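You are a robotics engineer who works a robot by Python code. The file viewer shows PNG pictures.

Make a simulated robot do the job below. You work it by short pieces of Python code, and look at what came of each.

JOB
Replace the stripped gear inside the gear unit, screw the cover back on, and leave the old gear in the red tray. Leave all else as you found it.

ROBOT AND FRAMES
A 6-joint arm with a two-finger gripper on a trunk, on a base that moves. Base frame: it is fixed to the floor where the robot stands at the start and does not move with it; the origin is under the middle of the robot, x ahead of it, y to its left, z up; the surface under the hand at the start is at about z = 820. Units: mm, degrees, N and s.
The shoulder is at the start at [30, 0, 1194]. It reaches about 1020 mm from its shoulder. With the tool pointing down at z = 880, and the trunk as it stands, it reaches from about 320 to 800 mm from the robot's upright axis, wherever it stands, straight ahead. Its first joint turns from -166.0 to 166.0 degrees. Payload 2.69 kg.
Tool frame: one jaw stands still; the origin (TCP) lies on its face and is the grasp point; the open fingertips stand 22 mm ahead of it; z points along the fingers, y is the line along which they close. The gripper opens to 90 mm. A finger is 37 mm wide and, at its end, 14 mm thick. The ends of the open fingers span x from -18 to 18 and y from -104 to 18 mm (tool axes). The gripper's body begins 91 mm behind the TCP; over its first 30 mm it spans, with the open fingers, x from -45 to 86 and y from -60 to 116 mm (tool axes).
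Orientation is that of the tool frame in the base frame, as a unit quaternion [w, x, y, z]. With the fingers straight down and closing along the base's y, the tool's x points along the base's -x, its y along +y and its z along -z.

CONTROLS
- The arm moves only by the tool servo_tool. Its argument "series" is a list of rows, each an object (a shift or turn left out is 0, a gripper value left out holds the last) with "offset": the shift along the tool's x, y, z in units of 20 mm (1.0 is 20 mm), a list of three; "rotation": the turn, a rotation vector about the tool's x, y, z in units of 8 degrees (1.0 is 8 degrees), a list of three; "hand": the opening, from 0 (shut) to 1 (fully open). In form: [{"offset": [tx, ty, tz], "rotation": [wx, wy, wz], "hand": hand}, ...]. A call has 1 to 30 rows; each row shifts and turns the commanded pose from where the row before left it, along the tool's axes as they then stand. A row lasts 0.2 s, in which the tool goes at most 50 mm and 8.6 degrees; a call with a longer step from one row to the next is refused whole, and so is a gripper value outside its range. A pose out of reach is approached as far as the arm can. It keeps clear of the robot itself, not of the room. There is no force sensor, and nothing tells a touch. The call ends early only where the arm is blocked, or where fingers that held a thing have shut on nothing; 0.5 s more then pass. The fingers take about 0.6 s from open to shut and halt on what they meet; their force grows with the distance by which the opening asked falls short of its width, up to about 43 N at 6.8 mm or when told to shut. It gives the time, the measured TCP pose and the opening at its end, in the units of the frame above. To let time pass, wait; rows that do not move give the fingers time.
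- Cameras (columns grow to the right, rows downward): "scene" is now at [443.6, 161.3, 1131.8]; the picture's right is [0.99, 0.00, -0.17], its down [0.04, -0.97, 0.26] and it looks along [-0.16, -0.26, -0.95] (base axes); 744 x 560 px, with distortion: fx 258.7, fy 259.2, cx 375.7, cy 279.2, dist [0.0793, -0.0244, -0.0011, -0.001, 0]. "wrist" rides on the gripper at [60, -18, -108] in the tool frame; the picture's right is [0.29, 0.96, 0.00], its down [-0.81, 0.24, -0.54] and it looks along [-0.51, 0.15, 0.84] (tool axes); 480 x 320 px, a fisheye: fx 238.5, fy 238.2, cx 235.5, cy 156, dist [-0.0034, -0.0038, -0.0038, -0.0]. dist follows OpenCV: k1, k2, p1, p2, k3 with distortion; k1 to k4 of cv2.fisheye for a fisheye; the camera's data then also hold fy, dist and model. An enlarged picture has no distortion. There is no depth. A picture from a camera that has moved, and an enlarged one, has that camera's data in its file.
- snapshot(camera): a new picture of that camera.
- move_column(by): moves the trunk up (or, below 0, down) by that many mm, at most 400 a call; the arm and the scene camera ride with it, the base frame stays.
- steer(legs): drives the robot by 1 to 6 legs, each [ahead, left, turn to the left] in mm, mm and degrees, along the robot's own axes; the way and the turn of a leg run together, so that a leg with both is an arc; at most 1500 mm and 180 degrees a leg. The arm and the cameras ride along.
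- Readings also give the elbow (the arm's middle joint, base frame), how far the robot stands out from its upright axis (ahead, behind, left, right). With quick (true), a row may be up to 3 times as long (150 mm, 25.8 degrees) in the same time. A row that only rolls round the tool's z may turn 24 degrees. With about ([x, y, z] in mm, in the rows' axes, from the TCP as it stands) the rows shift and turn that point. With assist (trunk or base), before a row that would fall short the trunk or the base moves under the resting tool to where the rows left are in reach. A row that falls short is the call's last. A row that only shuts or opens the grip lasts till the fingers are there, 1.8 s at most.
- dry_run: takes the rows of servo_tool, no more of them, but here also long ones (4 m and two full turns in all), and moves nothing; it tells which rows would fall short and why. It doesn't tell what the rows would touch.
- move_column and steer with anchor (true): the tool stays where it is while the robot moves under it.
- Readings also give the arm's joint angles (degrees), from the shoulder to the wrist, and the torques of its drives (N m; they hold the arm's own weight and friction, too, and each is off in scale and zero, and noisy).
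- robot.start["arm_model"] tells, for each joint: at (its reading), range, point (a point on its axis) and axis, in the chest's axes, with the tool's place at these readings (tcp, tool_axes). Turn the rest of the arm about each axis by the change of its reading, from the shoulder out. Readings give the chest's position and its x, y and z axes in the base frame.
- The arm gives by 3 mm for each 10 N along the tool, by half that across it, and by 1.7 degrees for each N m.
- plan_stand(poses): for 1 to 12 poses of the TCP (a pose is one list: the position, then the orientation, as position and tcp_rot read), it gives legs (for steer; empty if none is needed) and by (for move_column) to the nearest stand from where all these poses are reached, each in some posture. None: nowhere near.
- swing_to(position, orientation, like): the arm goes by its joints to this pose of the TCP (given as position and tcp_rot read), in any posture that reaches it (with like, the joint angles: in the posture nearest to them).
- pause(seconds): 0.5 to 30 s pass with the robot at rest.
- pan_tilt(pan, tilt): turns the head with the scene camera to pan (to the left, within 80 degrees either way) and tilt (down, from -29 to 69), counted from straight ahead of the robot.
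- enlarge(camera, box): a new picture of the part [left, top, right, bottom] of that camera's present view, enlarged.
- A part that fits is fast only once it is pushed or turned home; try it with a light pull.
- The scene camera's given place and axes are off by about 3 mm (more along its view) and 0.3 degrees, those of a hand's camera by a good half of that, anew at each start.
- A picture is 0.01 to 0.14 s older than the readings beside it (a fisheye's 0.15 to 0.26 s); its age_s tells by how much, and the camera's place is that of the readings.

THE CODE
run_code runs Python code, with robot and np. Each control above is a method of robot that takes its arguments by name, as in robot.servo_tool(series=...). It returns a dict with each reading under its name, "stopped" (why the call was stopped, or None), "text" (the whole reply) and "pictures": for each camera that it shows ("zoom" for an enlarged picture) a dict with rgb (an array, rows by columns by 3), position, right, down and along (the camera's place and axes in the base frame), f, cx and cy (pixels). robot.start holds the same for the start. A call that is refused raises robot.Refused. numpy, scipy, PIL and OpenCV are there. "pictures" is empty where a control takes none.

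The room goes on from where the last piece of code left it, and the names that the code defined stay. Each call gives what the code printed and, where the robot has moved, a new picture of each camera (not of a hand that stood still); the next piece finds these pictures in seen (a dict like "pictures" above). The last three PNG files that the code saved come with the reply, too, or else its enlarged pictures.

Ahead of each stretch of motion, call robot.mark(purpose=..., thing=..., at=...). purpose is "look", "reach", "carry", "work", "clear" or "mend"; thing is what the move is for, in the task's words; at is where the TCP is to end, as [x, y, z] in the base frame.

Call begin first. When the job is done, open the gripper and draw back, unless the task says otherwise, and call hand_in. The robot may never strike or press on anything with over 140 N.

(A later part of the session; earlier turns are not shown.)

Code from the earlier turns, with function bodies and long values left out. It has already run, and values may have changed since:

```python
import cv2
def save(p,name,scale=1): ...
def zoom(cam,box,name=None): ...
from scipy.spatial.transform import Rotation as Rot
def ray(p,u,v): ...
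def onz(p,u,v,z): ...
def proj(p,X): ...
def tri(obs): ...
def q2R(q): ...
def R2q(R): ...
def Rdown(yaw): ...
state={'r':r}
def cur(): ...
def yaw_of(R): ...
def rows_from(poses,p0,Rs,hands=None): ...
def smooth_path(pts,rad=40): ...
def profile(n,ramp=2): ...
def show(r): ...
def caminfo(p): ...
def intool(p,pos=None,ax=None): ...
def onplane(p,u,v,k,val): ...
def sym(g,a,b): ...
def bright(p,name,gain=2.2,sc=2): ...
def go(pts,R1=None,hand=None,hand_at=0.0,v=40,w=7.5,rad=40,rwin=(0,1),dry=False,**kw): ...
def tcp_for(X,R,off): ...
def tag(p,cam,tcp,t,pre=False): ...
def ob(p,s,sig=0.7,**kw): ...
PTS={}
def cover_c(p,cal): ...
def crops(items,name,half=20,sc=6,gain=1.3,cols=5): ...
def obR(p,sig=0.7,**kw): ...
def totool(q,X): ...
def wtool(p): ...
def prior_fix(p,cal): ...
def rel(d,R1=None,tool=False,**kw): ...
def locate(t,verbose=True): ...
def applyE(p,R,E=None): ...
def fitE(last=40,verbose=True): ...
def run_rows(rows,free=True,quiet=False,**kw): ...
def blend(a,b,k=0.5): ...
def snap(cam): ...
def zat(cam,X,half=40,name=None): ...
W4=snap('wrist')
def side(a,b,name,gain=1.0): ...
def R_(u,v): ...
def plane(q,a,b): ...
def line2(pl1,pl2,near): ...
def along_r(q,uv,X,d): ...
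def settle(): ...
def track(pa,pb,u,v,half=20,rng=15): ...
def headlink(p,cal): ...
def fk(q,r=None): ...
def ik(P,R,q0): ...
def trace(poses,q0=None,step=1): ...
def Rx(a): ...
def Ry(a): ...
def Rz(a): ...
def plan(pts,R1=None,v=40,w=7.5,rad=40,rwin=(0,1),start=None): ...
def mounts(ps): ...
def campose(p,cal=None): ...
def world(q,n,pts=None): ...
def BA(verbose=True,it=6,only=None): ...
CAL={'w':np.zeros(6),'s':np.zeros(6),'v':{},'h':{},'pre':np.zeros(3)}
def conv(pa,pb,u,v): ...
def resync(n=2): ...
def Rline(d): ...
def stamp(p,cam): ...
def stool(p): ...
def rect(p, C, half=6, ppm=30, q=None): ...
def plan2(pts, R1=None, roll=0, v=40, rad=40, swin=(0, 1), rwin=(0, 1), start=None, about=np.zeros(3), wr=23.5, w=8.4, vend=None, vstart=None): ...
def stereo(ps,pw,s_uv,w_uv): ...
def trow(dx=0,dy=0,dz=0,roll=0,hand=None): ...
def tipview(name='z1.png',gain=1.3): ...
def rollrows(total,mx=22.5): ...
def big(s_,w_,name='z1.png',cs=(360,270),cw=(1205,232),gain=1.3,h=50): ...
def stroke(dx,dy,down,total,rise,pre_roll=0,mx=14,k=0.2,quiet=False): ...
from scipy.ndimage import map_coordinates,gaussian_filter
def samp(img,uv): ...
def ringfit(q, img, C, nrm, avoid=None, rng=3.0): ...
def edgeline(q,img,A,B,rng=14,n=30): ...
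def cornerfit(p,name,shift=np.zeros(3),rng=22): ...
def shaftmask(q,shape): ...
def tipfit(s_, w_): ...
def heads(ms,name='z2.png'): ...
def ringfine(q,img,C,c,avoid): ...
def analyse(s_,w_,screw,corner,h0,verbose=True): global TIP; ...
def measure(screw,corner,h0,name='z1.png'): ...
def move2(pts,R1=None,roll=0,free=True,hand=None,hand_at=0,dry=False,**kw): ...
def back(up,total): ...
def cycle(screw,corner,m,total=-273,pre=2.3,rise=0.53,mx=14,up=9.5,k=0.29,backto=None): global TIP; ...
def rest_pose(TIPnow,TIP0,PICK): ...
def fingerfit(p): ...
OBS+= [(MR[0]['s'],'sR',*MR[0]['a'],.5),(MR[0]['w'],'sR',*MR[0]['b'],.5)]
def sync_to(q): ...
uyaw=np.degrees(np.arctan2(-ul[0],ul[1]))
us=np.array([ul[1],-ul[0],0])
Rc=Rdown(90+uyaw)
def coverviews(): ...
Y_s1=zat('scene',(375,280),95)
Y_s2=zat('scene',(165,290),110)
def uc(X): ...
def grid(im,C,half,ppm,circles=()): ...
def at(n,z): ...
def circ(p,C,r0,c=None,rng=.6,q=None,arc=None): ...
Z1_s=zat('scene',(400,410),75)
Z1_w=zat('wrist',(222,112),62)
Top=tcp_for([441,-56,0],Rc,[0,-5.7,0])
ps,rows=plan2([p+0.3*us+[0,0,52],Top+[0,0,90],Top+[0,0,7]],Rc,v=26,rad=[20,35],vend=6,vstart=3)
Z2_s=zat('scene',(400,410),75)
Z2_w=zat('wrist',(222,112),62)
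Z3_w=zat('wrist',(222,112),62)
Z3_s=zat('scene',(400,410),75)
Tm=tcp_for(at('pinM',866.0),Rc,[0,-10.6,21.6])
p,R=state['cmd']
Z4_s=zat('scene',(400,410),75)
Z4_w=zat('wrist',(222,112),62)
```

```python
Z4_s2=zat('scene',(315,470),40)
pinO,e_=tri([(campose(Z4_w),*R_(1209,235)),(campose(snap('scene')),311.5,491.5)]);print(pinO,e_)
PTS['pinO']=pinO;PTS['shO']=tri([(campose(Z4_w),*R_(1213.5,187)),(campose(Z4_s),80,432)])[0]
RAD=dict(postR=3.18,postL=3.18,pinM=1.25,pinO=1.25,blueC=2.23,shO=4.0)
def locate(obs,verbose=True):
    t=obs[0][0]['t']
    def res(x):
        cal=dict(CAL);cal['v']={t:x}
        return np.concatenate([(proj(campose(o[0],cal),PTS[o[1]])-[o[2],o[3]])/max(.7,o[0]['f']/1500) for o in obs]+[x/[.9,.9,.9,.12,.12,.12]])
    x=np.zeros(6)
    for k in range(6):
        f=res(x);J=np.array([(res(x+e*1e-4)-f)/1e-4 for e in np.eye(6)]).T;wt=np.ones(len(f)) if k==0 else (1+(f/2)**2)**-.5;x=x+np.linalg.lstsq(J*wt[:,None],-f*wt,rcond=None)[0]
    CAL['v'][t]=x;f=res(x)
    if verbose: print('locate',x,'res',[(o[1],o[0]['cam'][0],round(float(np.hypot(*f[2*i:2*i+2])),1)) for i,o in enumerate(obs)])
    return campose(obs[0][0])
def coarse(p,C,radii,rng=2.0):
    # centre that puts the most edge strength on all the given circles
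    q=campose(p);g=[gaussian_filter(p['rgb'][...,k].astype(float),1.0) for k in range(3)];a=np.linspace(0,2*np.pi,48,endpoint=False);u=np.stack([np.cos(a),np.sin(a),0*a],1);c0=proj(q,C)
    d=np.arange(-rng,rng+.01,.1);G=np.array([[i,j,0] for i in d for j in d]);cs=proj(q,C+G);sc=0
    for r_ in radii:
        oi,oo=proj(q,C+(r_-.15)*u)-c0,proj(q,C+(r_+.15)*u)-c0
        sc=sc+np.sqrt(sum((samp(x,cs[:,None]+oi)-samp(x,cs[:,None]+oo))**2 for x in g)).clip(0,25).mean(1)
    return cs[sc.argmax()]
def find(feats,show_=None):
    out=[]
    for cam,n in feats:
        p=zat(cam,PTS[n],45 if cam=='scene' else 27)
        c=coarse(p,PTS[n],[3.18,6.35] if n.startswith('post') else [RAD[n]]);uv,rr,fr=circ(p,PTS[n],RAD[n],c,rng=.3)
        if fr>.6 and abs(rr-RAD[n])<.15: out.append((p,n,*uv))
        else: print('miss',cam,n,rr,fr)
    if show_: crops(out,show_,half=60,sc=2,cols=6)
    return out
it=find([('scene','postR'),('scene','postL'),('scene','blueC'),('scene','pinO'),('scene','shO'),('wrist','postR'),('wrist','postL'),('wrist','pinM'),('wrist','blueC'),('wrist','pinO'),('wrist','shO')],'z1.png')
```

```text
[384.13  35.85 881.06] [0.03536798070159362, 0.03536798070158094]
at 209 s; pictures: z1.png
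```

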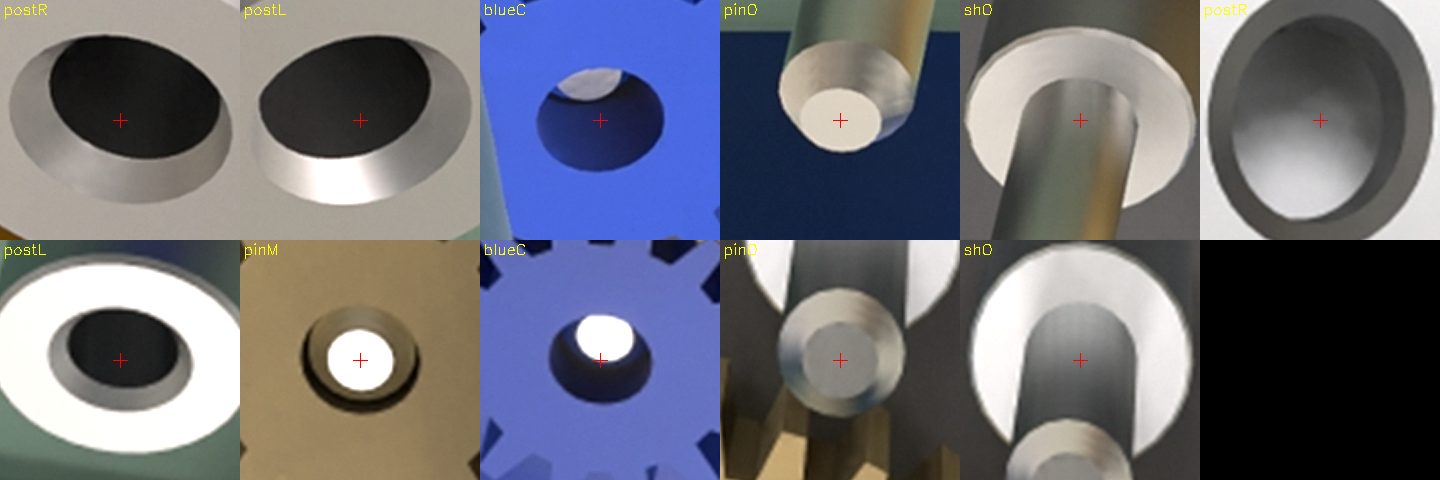

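```python
for p,n,u,v in it: OBS.append((p,n,u,v,max(0.7,p['f']/1500)))
ob(Z4_s,1,lb3=(2,114),lb4=(26.5,64.5),lb1=(593,114),lb2=(568.5,65.5))
BA(only=['postL','postR','pinM','blueC','shaft','pinO','shO'])
for n in('postR','postL','pinM','blueC','pinO','shO','shaft'): print(n,uc(PTS[n]))
q=campose(Z4_w);print('pin in tool',totool(q,PTS['pinM']),yaw_of(q['R']))
def phase(p,C,r_,N,arc=(0,360),q=None,ch=None):
    # bearing (degrees, mod pitch) of the tooth centres, from the top face's colour along a circle
    q=q or campose(p);a=np.radians(np.arange(arc[0],arc[1],360/N/16));u=np.stack([np.cos(a),np.sin(a),0*a],1)
    g=[gaussian_filter(p['rgb'][...,k].astype(float),.7) for k in range(3)]
    s=-np.sqrt(sum((samp(x,proj(q,C+r_*u))-samp(x,proj(q,C+(r_-2.3)*u)))**2 for x in g));s=np.clip(s,-35,-10);s-=s.mean()
    z=(s*np.exp(1j*N*a)).mean();return round(np.degrees(np.angle(z))/N,2),round(abs(z)/s.std(),2)
ua=90+uyaw
def relph(ph,N,ref): return (ph-ref+180/N)%(360/N)-180/N
for nm,ph,N,ref in[('blue pinion',phase(Y_s1,PTS['blueC'],7.3,14,(-20,185.7)),14,ua+180),('blue pinion now',phase(Z4_s,PTS['blueC'],7.3,14,(-10,170)),14,ua+180),('old wheel',phase(Y_s1,at('pinM',863.4),18.4,36,(30,110)),36,ua),('old pinion',phase(Z4_w,PTS['pinM'],7.3,14,(180,360)),14,ua+180),('out',phase(Y_s2,at('shaft',872.4),20.4,40,(100,235)),40,ua)]:
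    print(nm,ph,relph(ph[0],N,ref))
```

```text
chi2 161.08607955549508 n 217
w [-1.7   0.51 -0.69 -0.24 -0.15  0.12] [0.17 0.23 0.34 0.06 0.05 0.06]
s [ 0.93 -1.61  1.57  0.01 -0.02 -0.01] h [ 1.35 -1.3   0.06  0.11 -0.09  0.06]
blueC [392.47  86.7  863.54] [0.21 0.19 0.37]
pinM [388.35  62.   872.41] [0.2  0.19 0.36]
pinO [383.89  35.4  881.31] [0.21 0.21 0.37]
postL [398.16 120.39 882.92] [0.23 0.21 0.37]
postR [378.27   1.79 883.15] [0.22 0.22 0.37]
shO [383.86  35.38 864.09] [0.21 0.21 0.38]
shaft [383.92  35.33 897.39] [0.19 0.19 0.35]
view 195.1 [-0.01 -0.01  0.11 -0.04  0.   -0.06]
view 198.1 [-0.14 -0.63 -0.23  0.03 -0.02  0.08]
view 208.7 [-0.29 -0.34 -0.05  0.03 -0.    0.  ]
big cLN 45.0 wrist [-1.7   3.62]
postR [ -0.09   0.03 883.15]
postL [  0.08 120.29 882.92]
pinM [ -0.02  61.08 872.41]
blueC [ -0.01  86.12 863.54]
pinO [ -0.06  34.11 881.31]
shO [ -0.08  34.08 864.09]
shaft [ -0.01  34.04 897.39]
pin in tool [  0.11 -11.12  15.7 ] [80.67 -0.31 -0.16]
blue pinion (np.float64(3.24), np.float64(0.55)) -0.1732639835642651
blue pinion now (np.float64(3.25), np.float64(0.54)) -0.16326398356427418
old wheel (np.float64(0.61), np.float64(0.42)) 0.053878873578540265
old pinion (np.float64(3.3), np.float64(0.57)) -0.11326398356426282
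out (np.float64(-0.5), np.float64(0.61)) -0.056121126421459167
at 209 s; pictures: none, as the robot has not moved
```

```python
sync_to(q)
Tm=tcp_for(PTS['pinM'],Rc,[0,-7.5,12.5])
robot.mark(purpose='reach',thing='stripped gear',at=Tm.tolist())
ps,rows=plan2([Tm],Rc,v=3);rows[0]['hand']=19/90
r=run_rows(rows+[trow(),{'hand':0.0}],free=False);show(settle())
Z5_s=zat('scene',(400,410),75);Z5_w=zat('wrist',(222,112),62);side(Z5_w,Z5_s,'z1.png',1.4)
FE=[('scene','postR'),('scene','postL'),('scene','blueC'),('scene','pinO'),('scene','shO'),('wrist','postR'),('wrist','postL'),('wrist','pinO'),('wrist','shO')]
q=locate(find(FE));print(totool(q,PTS['pinM']),yaw_of(q['R']))
```

```text
t 209.8 pos [382.2, 62.0, 884.3] ypr [80.51  0.3   0.35] gap 0.0 stop None
  q [-42.4, 44.4, 0.0, 112.9, 1.1, 22.5, -39.3] tau [1.3, -24.86, -0.02, -5.91, -0.16, -0.31, 0.29]
  cmd [380.96  63.23 884.91] [80.56  0.   -0.  ] meas-cmd [ 1.24 -1.23 -0.61] [ 0.35  0.3  -0.05]
t 210.3 pos [382.3, 62.0, 884.3] ypr [80.51  0.3   0.35] gap 0.0 stop None
  q [-42.4, 44.5, 0.0, 112.8, 1.0, 22.5, -39.3] tau [0.87, -24.96, -0.66, -5.33, -0.06, -0.37, 0.12]
locate [-0.89  0.97  0.43 -0.04  0.02  0.01] res [('postR', 's', 0.1), ('postL', 's', 0.3), ('blueC', 's', 0.5), ('pinO', 's', 0.7), ('shO', 's', 0.3), ('postR', 'w', 0.4), ('postL', 'w', 0.3), ('pinO', 'w', 0.2), ('shO', 'w', 0.7)]
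[-0.14 -7.09 12.28] [80.51  0.32  0.3 ]
at 210 s; pictures: scene, wrist, z1.png
```

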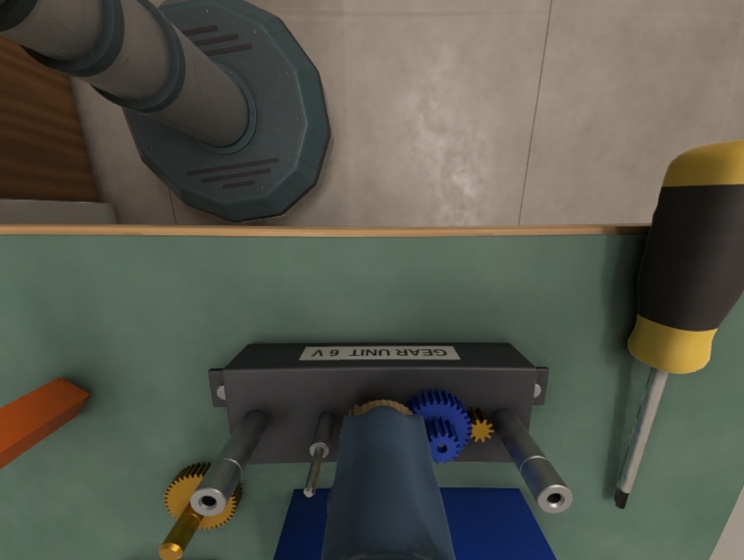

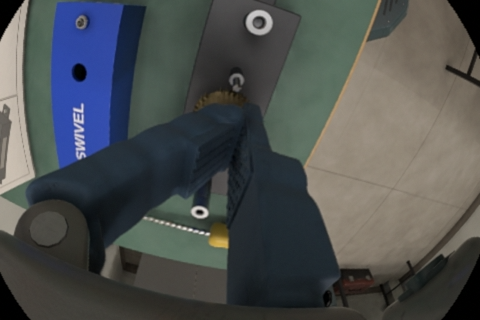

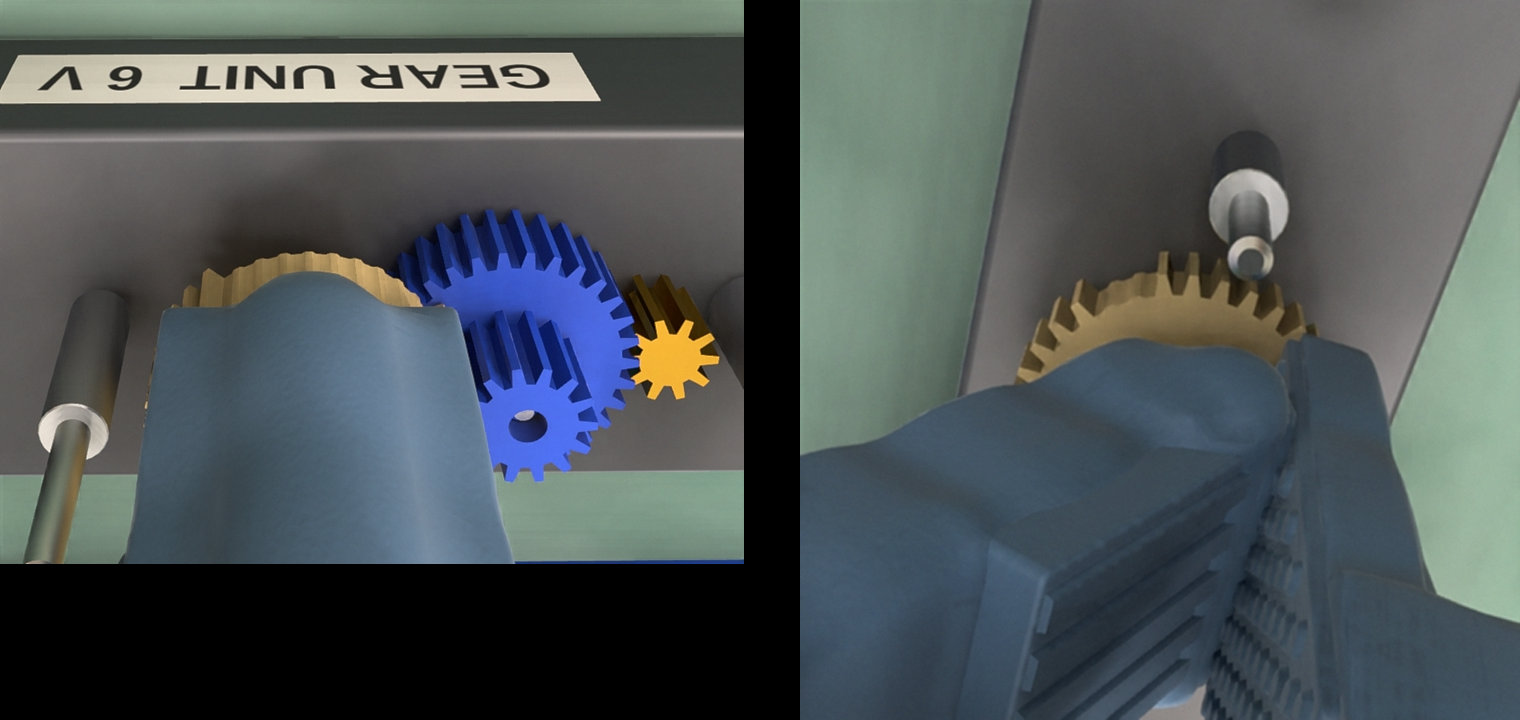

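```python
sync_to(q);p,R=state['cmd']
Tm=tcp_for(at('pinM',859.1),Rc,[0,-19.3,12.5])
robot.mark(purpose='mend',thing='stripped gear',at=Tm.tolist())
ps,rows=plan2([np.r_[(Tm-3*us)[:2],p[2]+2],Tm-2.5*us+[0,0,1],Tm],Rc,v=8,rad=[3,2],vend=3);rows[0]['hand']=48/90
r=run_rows(rows);show(settle())
Z5_s=zat('scene',(400,410),75);Z5_w=zat('wrist',(205,115),62);side(Z5_w,Z5_s,'z1.png',1.4)
q=locate(find(FE));print(totool(q,at('pinM',859.1)),yaw_of(q['R']))
```

```text
t 212.0 pos [369.7, 65.0, 872.8] ypr [80.59 -0.17  0.15] gap 48.0 stop None
  q [-43.6, 45.5, 0.0, 114.0, 0.0, 20.2, -37.1] tau [1.15, -25.42, -0.37, -4.81, -0.09, -0.08, 0.22]
  cmd [369.32  65.17 871.6 ] [80.56  0.   -0.  ] meas-cmd [ 0.38 -0.17  1.2 ] [ 0.15 -0.17  0.04]
t 212.5 pos [369.7, 65.0, 872.8] ypr [80.59 -0.17  0.15] gap 48.0 stop None
  q [-43.6, 45.5, 0.0, 114.0, 0.0, 20.2, -37.1] tau [0.79, -25.01, -0.09, -4.67, -0.09, -0.13, 0.2]
locate [ 0.23 -0.38 -0.46 -0.06  0.04 -0.07] res [('postR', 's', 0.3), ('postL', 's', 0.1), ('blueC', 's', 0.8), ('pinO', 's', 0.5), ('shO', 's', 0.2), ('postR', 'w', 0.4), ('postL', 'w', 0.6), ('pinO', 'w', 0.1), ('shO', 'w', 0.8)]
[ -0.42 -18.58  13.28] [80.52 -0.14  0.09]
at 213 s; pictures: scene, wrist, z1.png
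```

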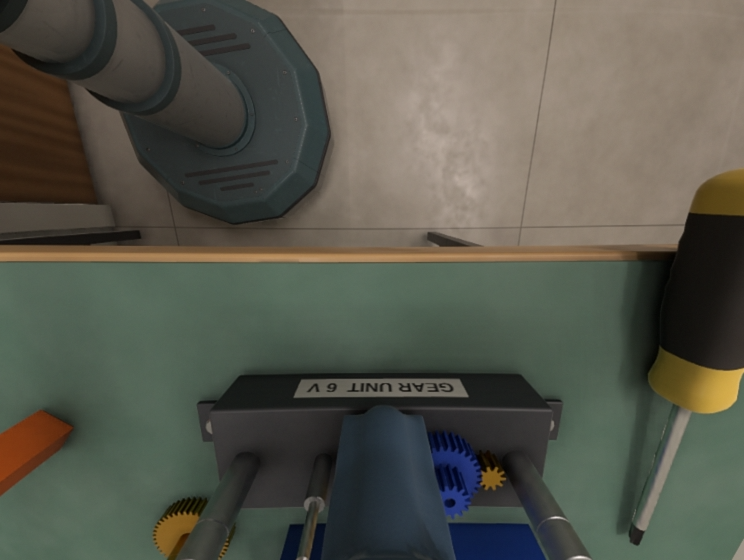

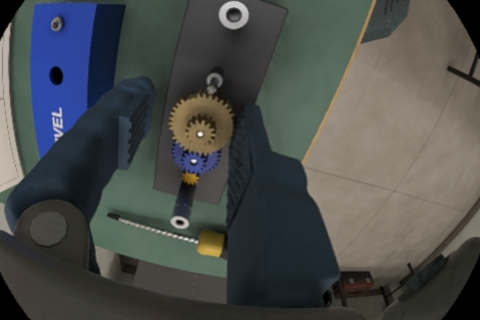

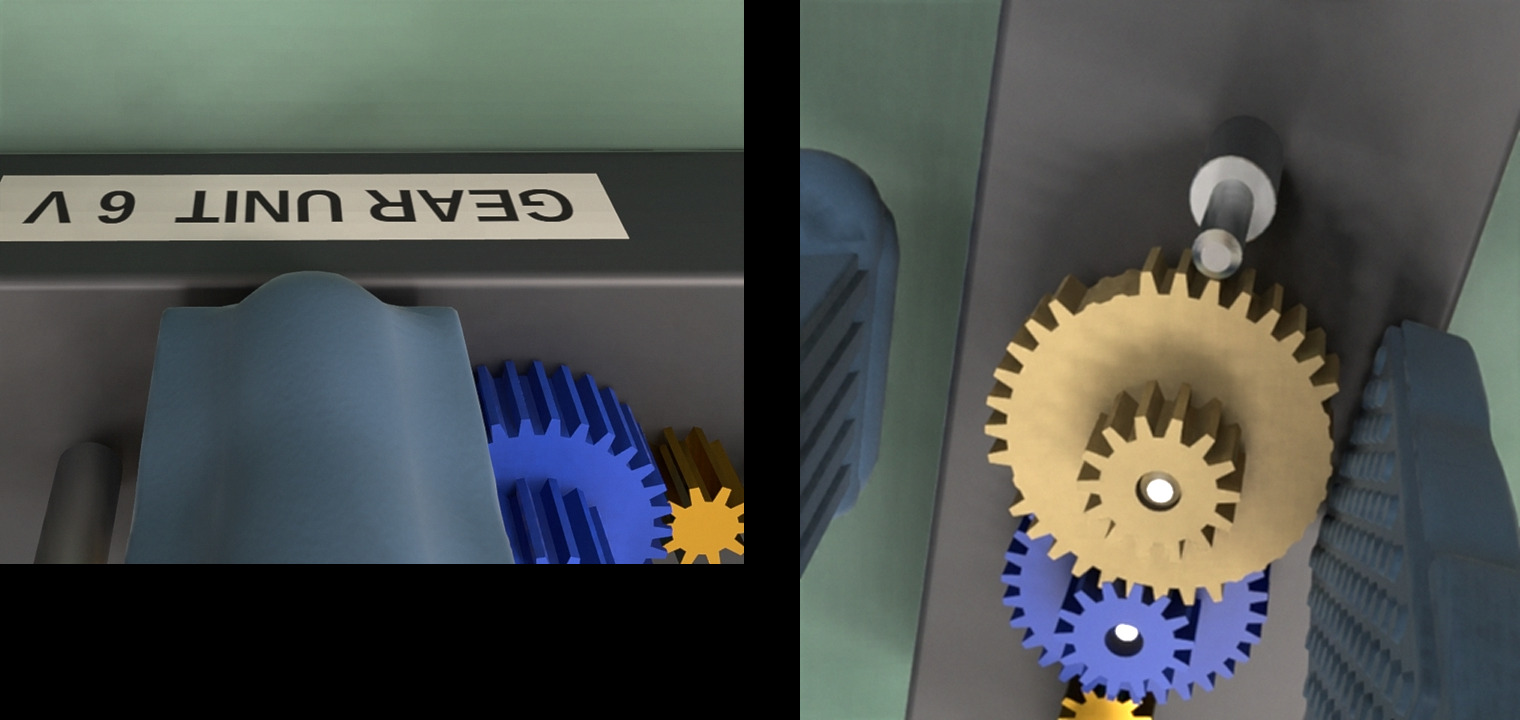

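```python
robot.mark(purpose='reach',thing='stripped gear',at=(state['cmd'][0]+1.2*us-[0,0,2]).tolist())
r=run_rows([trow(-0.4,-1.2,2.0,hand=41),trow(),{'hand':20/90}],free=False);show(settle())
Z6_s=zat('scene',(400,410),75);Z6_w=zat('wrist',(205,115),62);side(Z6_w,Z6_s,'z1.png',1.4)
q=locate(find(FE));print(totool(q,at('pinM',859.1)),yaw_of(q['R']))
```

```text
t 213.6 pos [370.3, 65.3, 871.0] ypr [80.59 -0.09  0.07] gap 33.5 stop None
  q [-43.6, 45.9, 0.0, 113.6, 0.0, 20.3, -37.1] tau [0.75, -25.73, 0.15, -4.01, -0.01, -0.25, 0.27]
  cmd [370.57  65.37 869.6 ] [80.56  0.   -0.  ] meas-cmd [-0.27 -0.07  1.4 ] [ 0.07 -0.09  0.04]
t 214.1 pos [370.3, 65.3, 871.0] ypr [80.59 -0.09  0.07] gap 33.5 stop None
  q [-43.6, 45.9, 0.0, 113.6, -0.1, 20.3, -37.1] tau [0.69, -26.09, -1.02, -4.81, 0.06, -0.19, 0.18]
locate [ 0.84 -0.73 -1.07 -0.1   0.07 -0.1 ] res [('postR', 's', 0.6), ('postL', 's', 0.1), ('blueC', 's', 0.9), ('pinO', 's', 0.5), ('shO', 's', 0.3), ('postR', 'w', 0.3), ('postL', 'w', 0.7), ('pinO', 'w', 0.1), ('shO', 'w', 0.8)]
[ -0.31 -17.4   10.84] [80.49 -0.02 -0.03]
at 214 s; pictures: scene, wrist, z1.png
```

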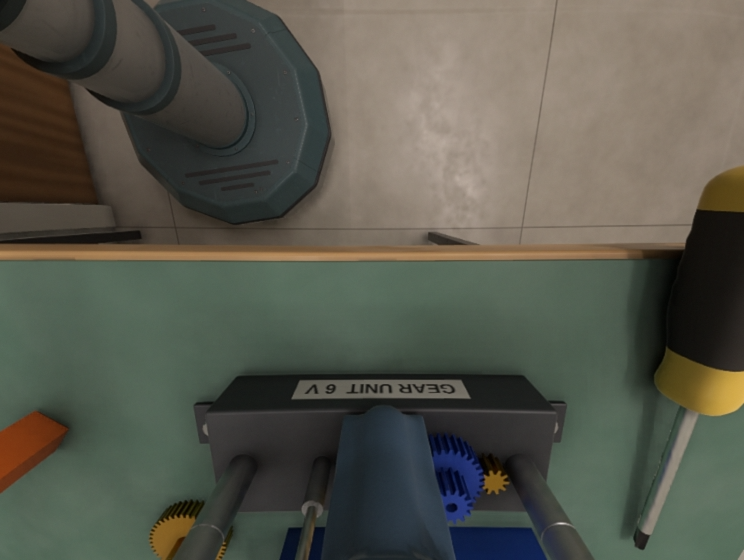

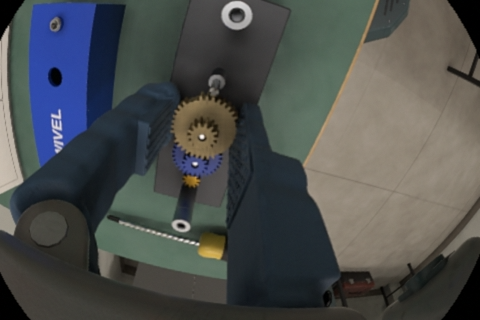

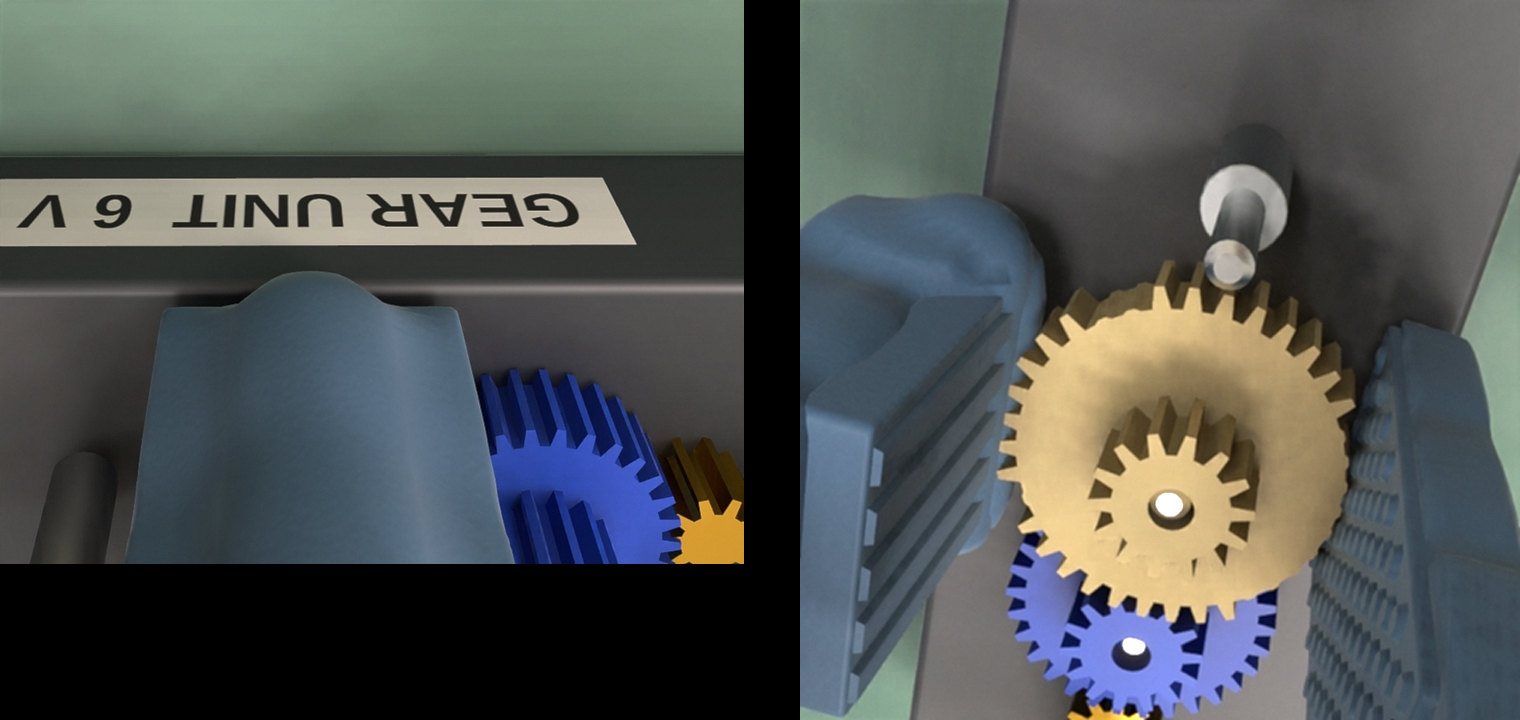

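```python
qw=campose(W4);tc=np.array([onz(qw,u-2,v,838) for u,v in[(360,114),(407,125),(386,175),(341,168)]]);TRAY=tc.mean(0);print(tc,TRAY)
sync_to(q);p,R=state['cmd'];MID_HOME=(p.copy(),R)
Rt=Rdown(0)*Rx(-10);Tt=tcp_for(np.r_[TRAY[:2]+[0,-4],823],Rt,[0,-17,19]);print(Tt)
way=[p+[0,0,130],[520,-250,1000],Tt+[0,0,130],Tt+[0,0,28]]
kw=dict(v=48,rad=[75,150,70],swin=(0.1,.88),vend=8,vstart=3)
ps=move2(way,Rt,dry=True,**kw);print([np.round(x[0]).tolist() for x in ps[:8]])
robot.mark(purpose='carry',thing='stripped gear to the red tray',at=Tt.tolist())
r=move2(way,Rt,**kw);show(settle())
T_s=zat('scene',(378,390),120);T_w=zat('wrist',(215,110),90);side(T_w,T_s,'z1.png',1.6)
```

```text
[[ 577.19 -516.36  838.  ]
 [ 602.97 -428.57  838.  ]
 [ 693.17 -451.06  838.  ]
 [ 662.39 -539.21  838.  ]] [ 633.93 -483.8   838.  ]
[ 633.93 -474.36  844.66]
22  every row is in reach
[[371.0, 65.0, 871.0], [371.0, 65.0, 876.0], [371.0, 65.0, 888.0], [371.0, 65.0, 913.0], [373.0, 61.0, 956.0], [386.0, 34.0, 992.0], [405.0, -8.0, 1000.0], [426.0, -51.0, 1000.0]]
t 219.7 pos [633.1, -474.1, 874.8] ypr [ 0.02 -0.23 10.1 ] gap 33.5 stop None
  q [21.3, 60.9, 0.0, 75.7, 13.0, 47.3, -30.6] tau [0.84, -31.69, -0.73, -7.63, 0.08, -0.04, 0.19]
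  cmd [ 633.93 -474.36  872.66] [-0.  0. 10.] meas-cmd [-0.83  0.26  2.14] [ 0.1  -0.23 -0.02]
t 220.2 pos [633.1, -474.2, 874.8] ypr [ 0.02 -0.23 10.1 ] gap 33.5 stop None
  q [21.3, 60.9, 0.0, 75.6, 13.0, 47.4, -30.6] tau [1.37, -32.04, -0.55, -7.92, 0.07, -0.09, 0.11]
at 220 s; pictures: scene, wrist, z1.png
```

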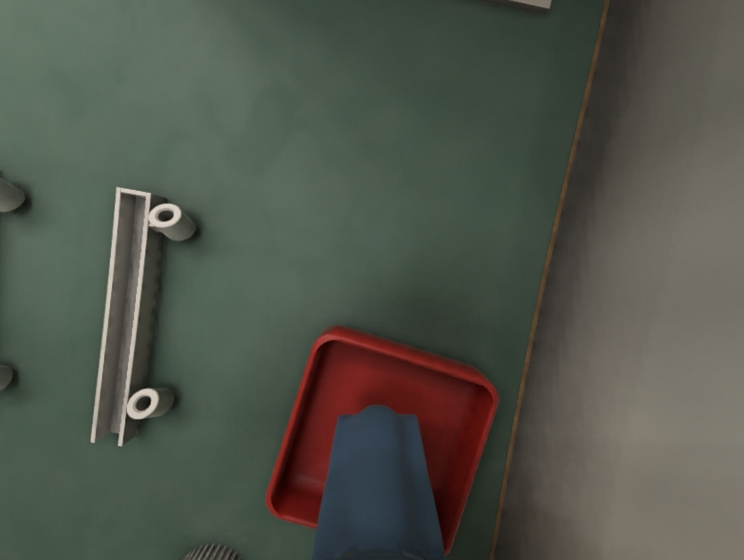

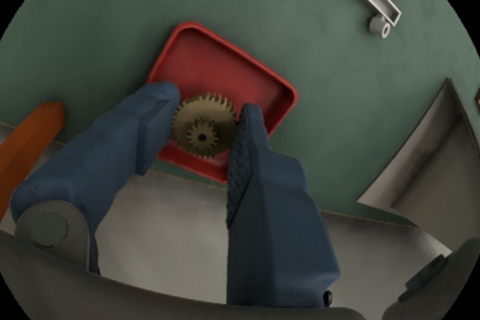

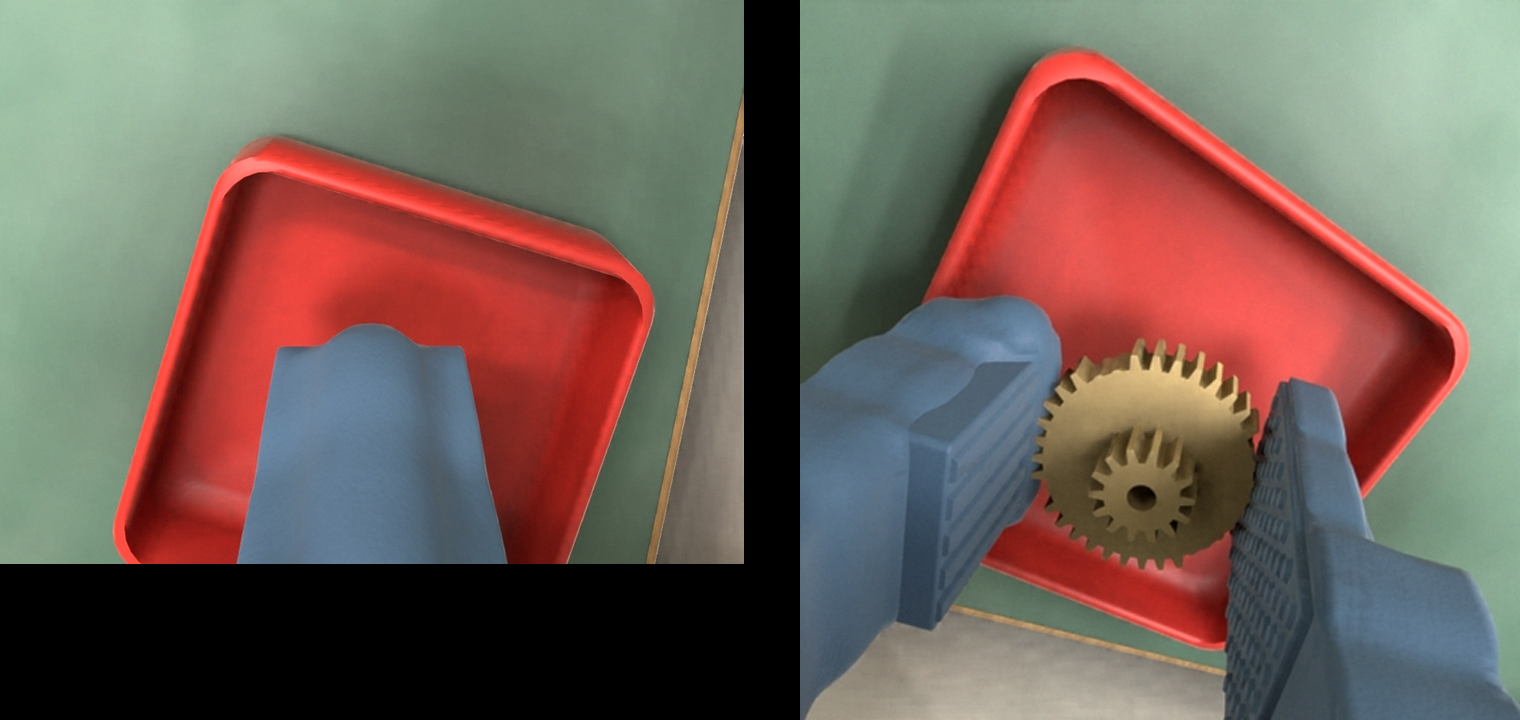

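```python
qs,qw=campose(T_s),campose(T_w)
a,ea=tri([(qs,240,178),(qw,*R_(1453,345))]);b,eb=tri([(qs,130,555),(qw,*R_(1068,80))]);print(a,ea,b,eb)
c=onz(qs,637,297,a[2]);print(c,(b+c)/2,np.degrees(np.arctan2(*(c-a)[1::-1])))
g=wtool(T_w)
for uv in[(945,297),(900,325),(870,350),(800,385)]: print(onplane(g,*R_(*uv),0,18))
```

```text
[ 608.18 -435.45  842.32] [0.0034759268157420367, 0.0034759268159072956] [ 585.37 -511.08  844.2 ] [0.16780350879680953, 0.16780350879660808]
[ 685.78 -459.53  842.32] [ 635.58 -485.31  843.26] -17.23639240895256
[ 18.   -50.86   6.34]
[ 18.   -51.74  -8.4 ]
[ 18.   -51.54 -18.28]
[ 18.   -53.36 -31.24]
at 220 s; pictures: none, as the robot has not moved
```

```python
resync();TRAY=(b+c)/2
Rt=Rdown(-17.2)*Rx(-7);Tt=tcp_for(np.r_[TRAY[:2],0],Rt,[0,-23,15]);Tt[2]=827+21.5
robot.mark(purpose='carry',thing='stripped gear to the red tray',at=Tt.tolist())
ps,rows=plan2([np.r_[Tt[:2],870],Tt],Rt,v=10,rad=3,swin=(0,.2),vend=4)
r=run_rows(rows+[{'hand':38/90}]);show(settle())
```

```text
t 222.4 pos [642.5, -464.7, 848.3] ypr [-17.18  -1.82   6.68] gap 37.1 stop None
  q [19.3, 62.8, 0.0, 76.1, 10.3, 41.8, -10.2] tau [1.11, -33.46, -0.48, -6.71, 0.02, -0.2, 0.13]
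  cmd [ 641.79 -465.25  848.5 ] [-17.08  -2.07   6.69] meas-cmd [ 0.71  0.55 -0.2 ] [-0.    0.25 -0.07]
t 222.9 pos [642.4, -464.6, 848.3] ypr [-17.18  -1.82   6.68] gap 37.1 stop None
  q [19.3, 62.8, 0.0, 76.1, 10.3, 41.8, -10.2] tau [0.84, -32.45, -0.43, -7.58, 0.13, -0.16, 0.22]
at 223 s; pictures: scene, wrist
```

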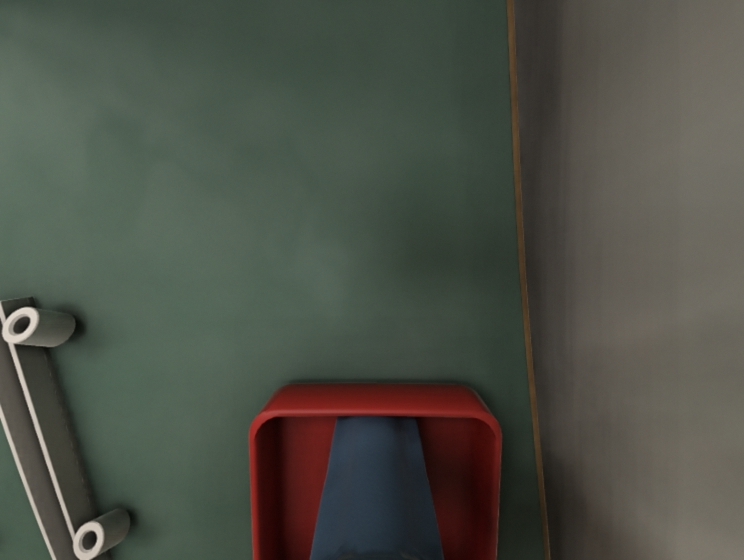

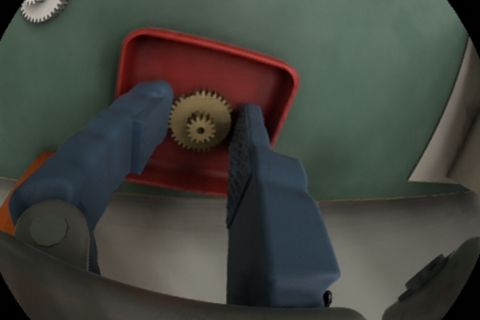

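```python
resync();p,R=state['cmd']
Rn=Rdown(-12)*Rx(-10)
SPW=at('spare',824.3)
Tn=tcp_for(SPW,Rn,[0,-20.0,14.6])
robot.mark(purpose='reach',thing='new gear',at=Tn.tolist())
r=move2([p+[0,0,60],[575,-500,910],Tn+[0,0,60],Tn+[0,0,24]],Rn,v=30,rad=[30,40,25],swin=(.2,.85),vend=8,vstart=10,hand=45,hand_at=.4);show(settle())
NG_s=zat('scene',PTS['spare']-[0,0,8],55);NG_w=zat('wrist',PTS['spare']-[0,0,8],42);side(NG_w,NG_s,'z1.png',1.3)
```

```text
t 225.6 pos [546.7, -553.0, 865.5] ypr [-11.81  -2.05   9.71] gap 44.8 stop None
  q [31.4, 56.5, 0.0, 88.0, 14.7, 39.6, -31.3] tau [1.12, -30.2, -0.23, -6.89, 0.01, -0.08, 0.07]
  cmd [ 546.23 -552.22  866.15] [-11.82  -2.07   9.79] meas-cmd [ 0.47 -0.78 -0.65] [-0.08  0.02  0.02]
t 226.1 pos [546.7, -553.3, 865.4] ypr [-11.81  -2.05   9.71] gap 44.8 stop None
  q [31.4, 56.5, 0.0, 88.0, 14.7, 39.6, -31.3] tau [1.3, -31.13, -0.44, -7.03, 0.17, -0.15, 0.2]
at 226 s; pictures: scene, wrist, z1.png
```

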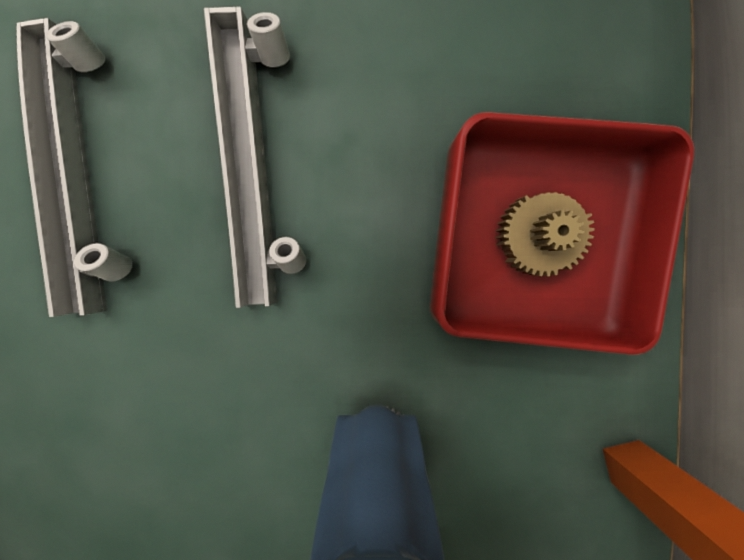

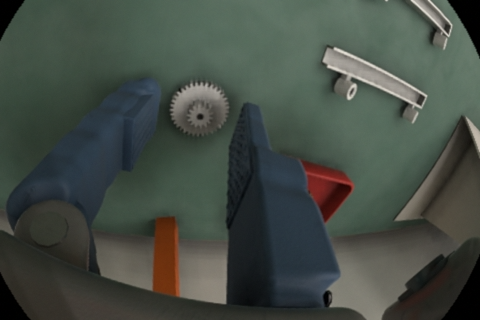

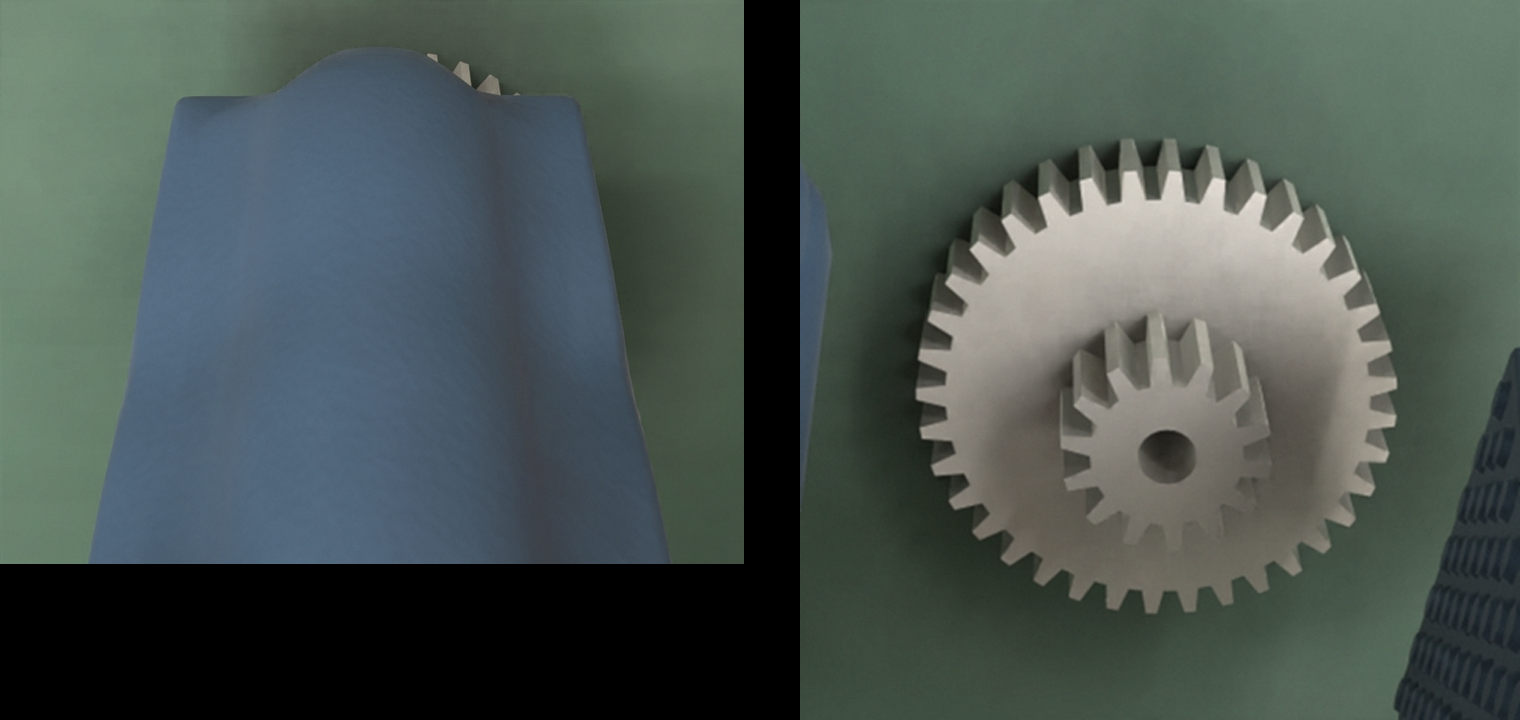

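```python
GM=dict(hp=9.5,H=17.1,a=.45,b=.85,Rt=19.0,Rr=16.75,rt=8.0,rr=5.75,ph=0.0)
def teeth(N,Rt,Rr,a,b,z,ph=0,tips_only=False):
    P=[];T=[]
    for k in range(N):
        t=2*np.pi*k/N+np.radians(ph);u=np.array([np.cos(t),np.sin(t),0]);v=np.array([-u[1],u[0],0]);Z=np.array([0,0,z])
        P.append(Rt*u+Z);T.append(v)
        if tips_only: continue
        for sg in(-1,1):
            A,B=Rt*u+sg*a*v,np.sqrt(Rr**2-b*b)*u+sg*b*v
            for f in(.3,.7): P.append(A+(B-A)*f+Z);T.append((B-A)/np.linalg.norm(B-A))
        t+=np.pi/N;P.append(Rr*np.array([np.cos(t),np.sin(t),0])+Z);T.append(np.array([-np.sin(t),np.cos(t),0]))
    return np.array(P),np.array(T)
def ringpts(r_,z,n=48):
    t=np.linspace(0,2*np.pi,n,endpoint=False);return np.c_[r_*np.cos(t),r_*np.sin(t),z+0*t],np.c_[-np.sin(t),np.cos(t),0*t]
def midmodel(g):
    parts=[teeth(36,g['Rt'],g['Rr'],g['a'],g['b'],-g['hp']),teeth(14,g['rt'],g['rr'],g['a'],g['b'],0,g['ph']),ringpts(2.23,0),teeth(36,g['Rt'],g['Rr'],g['a'],g['b'],-g['H'],tips_only=True)]
    return np.vstack([x[0] for x in parts]),np.vstack([x[1] for x in parts]),np.concatenate([[i]*len(x[0]) for i,x in enumerate(parts)])
def midvis(P,part,cam,g):
    def hit(z): return np.linalg.norm((P+(cam-P)*((z-P[:,2])/(cam[2]-P[:,2]))[:,None])[:,:2],axis=1)
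    return np.where(part==0,hit(0)>8.3,np.where(part==3,hit(-g['hp'])>g['Rt']+.8,True))
def fitmodel(views,C,Rg,g,model=midmodel,vis=midvis,free=(),dof=(0,1,2,3,4,5),rngs=(6,4,3,2,2,1.5,1.5),draw=None,keep=None,prior=None):
    g=dict(g);C=np.array(C,float);imgs=[[gaussian_filter(q['rgb'][...,k].astype(float),.7) for k in range(3)] for q in views]
    for rng in rngs:
        P,T,part=model(g);data=[]
        for vi,(q,im) in enumerate(zip(views,imgs)):
            X=C+Rg.apply(P);uv=proj(q,X);t=proj(q,X+Rg.apply(T)*.1)-uv;t/=np.linalg.norm(t,axis=1)[:,None];nn=np.c_[-t[:,1],t[:,0]];s=np.arange(-rng,rng+.01,.1)
            M=np.sqrt(sum(np.gradient(gaussian_filter(samp(x,uv[:,None]+nn[:,None]*s[None,:,None]),(0,3)),axis=1)**2 for x in im));j=(M*np.exp(-.5*(s/rng/1.2)**2)).argmax(1) if rng>2 else M.argmax(1)
            ok=vis(P,part,Rg.inv().apply(q['position']-C),g)&(j>0)&(j<len(s)-1)&(M.max(1)>.35)&(uv.min(1)>3)&(uv[:,0]<q['rgb'].shape[1]-3)&(uv[:,1]<q['rgb'].shape[0]-3)
            if keep: ok&=keep(vi,X,uv)
            data.append((q,ok,(uv+nn*s[j][:,None])[ok],nn[ok]))
        def res(x):
            d=np.zeros(6);d[list(dof)]=x[:len(dof)];g2=dict(g)
            for k,n in enumerate(free): g2[n]+=x[len(dof)+k]
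            P2=model(g2)[0] if free else P;C2=C+d[:3];R2=Rot.from_rotvec(d[3:],degrees=True)*Rg
            return np.concatenate([((proj(q,C2+R2.apply(P2[ok]))-e)*nn).sum(1) for q,ok,e,nn in data]),C2,R2,g2
        n=len(dof)+len(free);f=res(np.zeros(n))[0];J=np.array([(res(e*1e-4)[0]-f)/1e-4 for e in np.eye(n)]).T;wt=np.ones(len(f))
        for k in range(6):
            x=np.linalg.lstsq(J*wt[:,None],-f*wt,rcond=None)[0];wt=1/np.sqrt(1+((f+J@x)/max(.4,rng/5))**2)
        f,C,Rg,g=res(x)
    sd=np.sqrt(np.diag(np.linalg.inv(J.T@J)))*1.48*np.median(np.abs(f))
    print('fit n',len(f),'mad',round(np.median(np.abs(f)),2),'sd',sd)
    if draw:
        ims=[]
        for q,ok,e,nn in data:
            im=cv2.resize(np.clip(q['rgb']*1.4,0,255).astype(np.uint8),None,fx=1.5,fy=1.5,interpolation=cv2.INTER_CUBIC)
            for u,v in (proj(q,C+Rg.apply(model(g)[0][ok]))+.5)*1.5-.5: cv2.circle(im,(int(u*16),int(v*16)),16,(255,0,0),-1,cv2.LINE_AA,4)
            ims.append(im)
        H=max(x.shape[0] for x in ims);save(np.hstack([np.pad(x,((0,H-x.shape[0]),(0,0),(0,0))) for x in ims]),draw)
    return C,Rg,g
q=campose(NG_w);C=onz(q,*R_(1167,456.5),837.6);ph=phase(NG_w,C-[0,0,9.5],18.4,36,(-100,100));d=onz(q,*R_(1159,341),837.6)-C;pa=np.degrees(np.arctan2(d[1],d[0]));print(C,ph,pa)
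cands=[(abs(relph(pa+k*360/14,36,ph[0])),pa+k*360/14) for k in range(7)];a0=min(cands)[1];a0-=relph(a0,36,ph[0]);print(min(cands),a0)
C,Rg_,g=fitmodel([q],C,Rz(a0),GM,free=('hp','H','a','b','Rr','rt','rr','ph'),dof=(0,1,2,5),draw='z1.png');print(C,Rg_.as_rotvec(degrees=True),{k:round(float(v),2) for k,v in g.items()})
C2,R2,g2=fitmodel([campose(Z5_w)],PTS['pinM'],Rz(ua),dict(g,ph=0),free=('hp','H','Rt','Rr','rt'),dof=(0,1,5));print(C2-PTS['pinM'],{k:round(float(v),2) for k,v in g2.items()})
C3,R3,_=fitmodel([q],C,Rg_,g);print(C3,R3.apply([0,0,1])*57.3)
```

```text
[ 545.18 -570.35  837.6 ] (np.float64(-2.63), np.float64(0.52)) -176.44428980320762
(np.float64(0.47142448250665225), np.float64(-22.158575517493347)) -22.63
fit n 354 mad 0.11 sd [0.01 0.   0.02 0.01 0.01 0.03 0.   0.   0.   0.01 0.01 0.02]
[ 544.77 -570.39  838.49] [  0.     0.   -22.92] {'hp': 8.98, 'H': 16.91, 'a': 0.48, 'b': 0.9, 'Rt': 19.0, 'Rr': 16.78, 'rt': 8.01, 'rr': 5.79, 'ph': 1.44}
fit n 311 mad 0.12 sd [0.   0.   0.01 0.01 0.04 0.   0.   0.01]
[0.17 0.1  0.  ] {'hp': 9.02, 'H': 17.08, 'a': 0.48, 'b': 0.9, 'Rt': 19.1, 'Rr': 16.88, 'rt': 8.04, 'rr': 5.79, 'ph': 0.0}
fit n 354 mad 0.1 sd [0.01 0.   0.01 0.01 0.01 0.01]
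[ 544.77 -570.39  838.51] [ 0.06 -0.06 57.3 ]
at 226 s; pictures: z1.png
```

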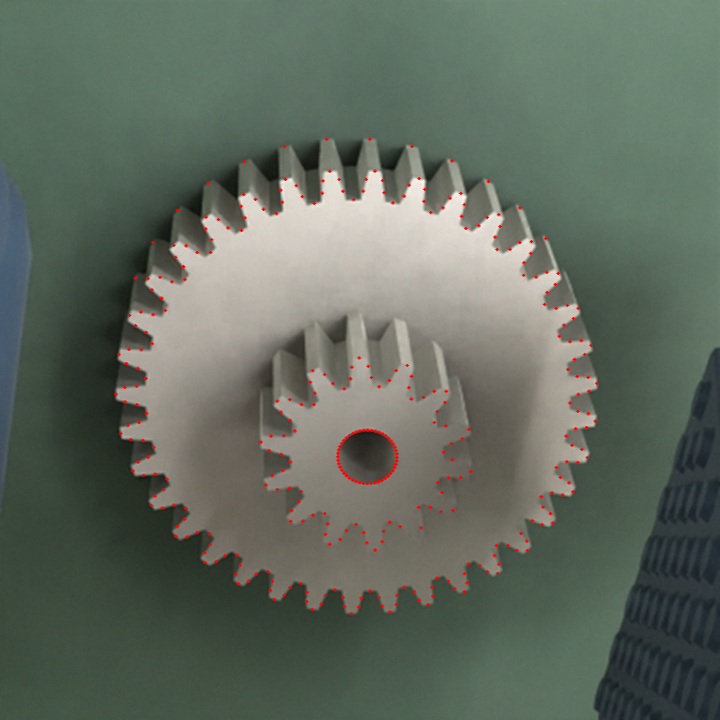

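```python
GM=dict(hp=9.02,H=17.05,a=.48,b=.9,Rt=19.1,Rr=16.87,rt=8.04,rr=5.8,ph=0.0)
C,Rg_,_=fitmodel([q],C,Rz(-72.92),GM,dof=(0,1,2,5));print(C,Rg_.as_rotvec(degrees=True))
sync_to(q)
Tn=tcp_for(C-[0,0,13],Rn,[0,-18.3,15.4]);print('table below TCP',Tn[2]-(C[2]-17.05))
robot.mark(purpose='reach',thing='new gear',at=Tn.tolist())
ps,rows=plan2([Tn+[0,0,12],Tn],Rn,v=9,vend=2.5,rad=6);rows[0]['hand']=38.5/90
r=run_rows(rows,free=False)
r=run_rows([{'hand':20/90}],free=False);show(settle())
NG_w2=zat('wrist',(202,125),45);q=campose(NG_w2)
c=coarse(NG_w2,C,[2.23],rng=3);C1=onz(q,*c,C[2])
C1,R1_,_=fitmodel([q],C1,Rg_,GM,draw='z1.png');print(C1,R1_.apply([0,0,1])*57.3,totool(q,C1),q['R'].inv().apply(R1_.apply([0,0,1]))*57.3)
```

```text
fit n 354 mad 0.1 sd [0.01 0.   0.01 0.  ]
[ 545.09 -570.36  837.81] [  0.     0.   -72.92]
table below TCP 22.39380104769282
t 227.1 pos [547.5, -555.6, 846.7] ypr [-11.78  -2.38   9.56] gap 39.2 stop None
  q [31.5, 58.7, 0.0, 87.1, 15.4, 38.0, -32.2] tau [0.26, -27.79, -0.32, -6.76, 0.24, -0.22, 0.13]
  cmd [ 548.28 -555.34  843.16] [-11.82  -2.07   9.79] meas-cmd [-0.78 -0.26  3.54] [-0.23 -0.31 -0.01]
t 227.9 pos [546.4, -555.4, 846.0] ypr [-11.9   -2.39   9.56] gap 33.2 stop None
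  q [31.5, 58.9, 0.0, 86.8, 15.2, 38.1, -31.9] tau [0.1, -28.16, -0.76, -5.7, 0.35, -0.12, 0.17]
  cmd [ 548.28 -555.34  843.16] [-11.82  -2.07   9.79] meas-cmd [-1.88 -0.06  2.84] [-0.23 -0.3  -0.13]
t 228.4 pos [546.4, -555.4, 846.0] ypr [-11.9   -2.39   9.56] gap 33.2 stop None
  q [31.5, 58.9, 0.0, 86.8, 15.2, 38.1, -32.0] tau [0.63, -28.89, -0.14, -6.07, 0.3, -0.15, 0.22]
fit n 314 mad 0.19 sd [0.01 0.   0.02 0.02 0.02 0.01]
[ 543.8  -569.2   838.72] [ 0.08  0.14 57.3 ] [ -0.32 -15.08   4.78] [ -0.39   9.94 -56.43]
at 228 s; pictures: scene, wrist, z1.png
```

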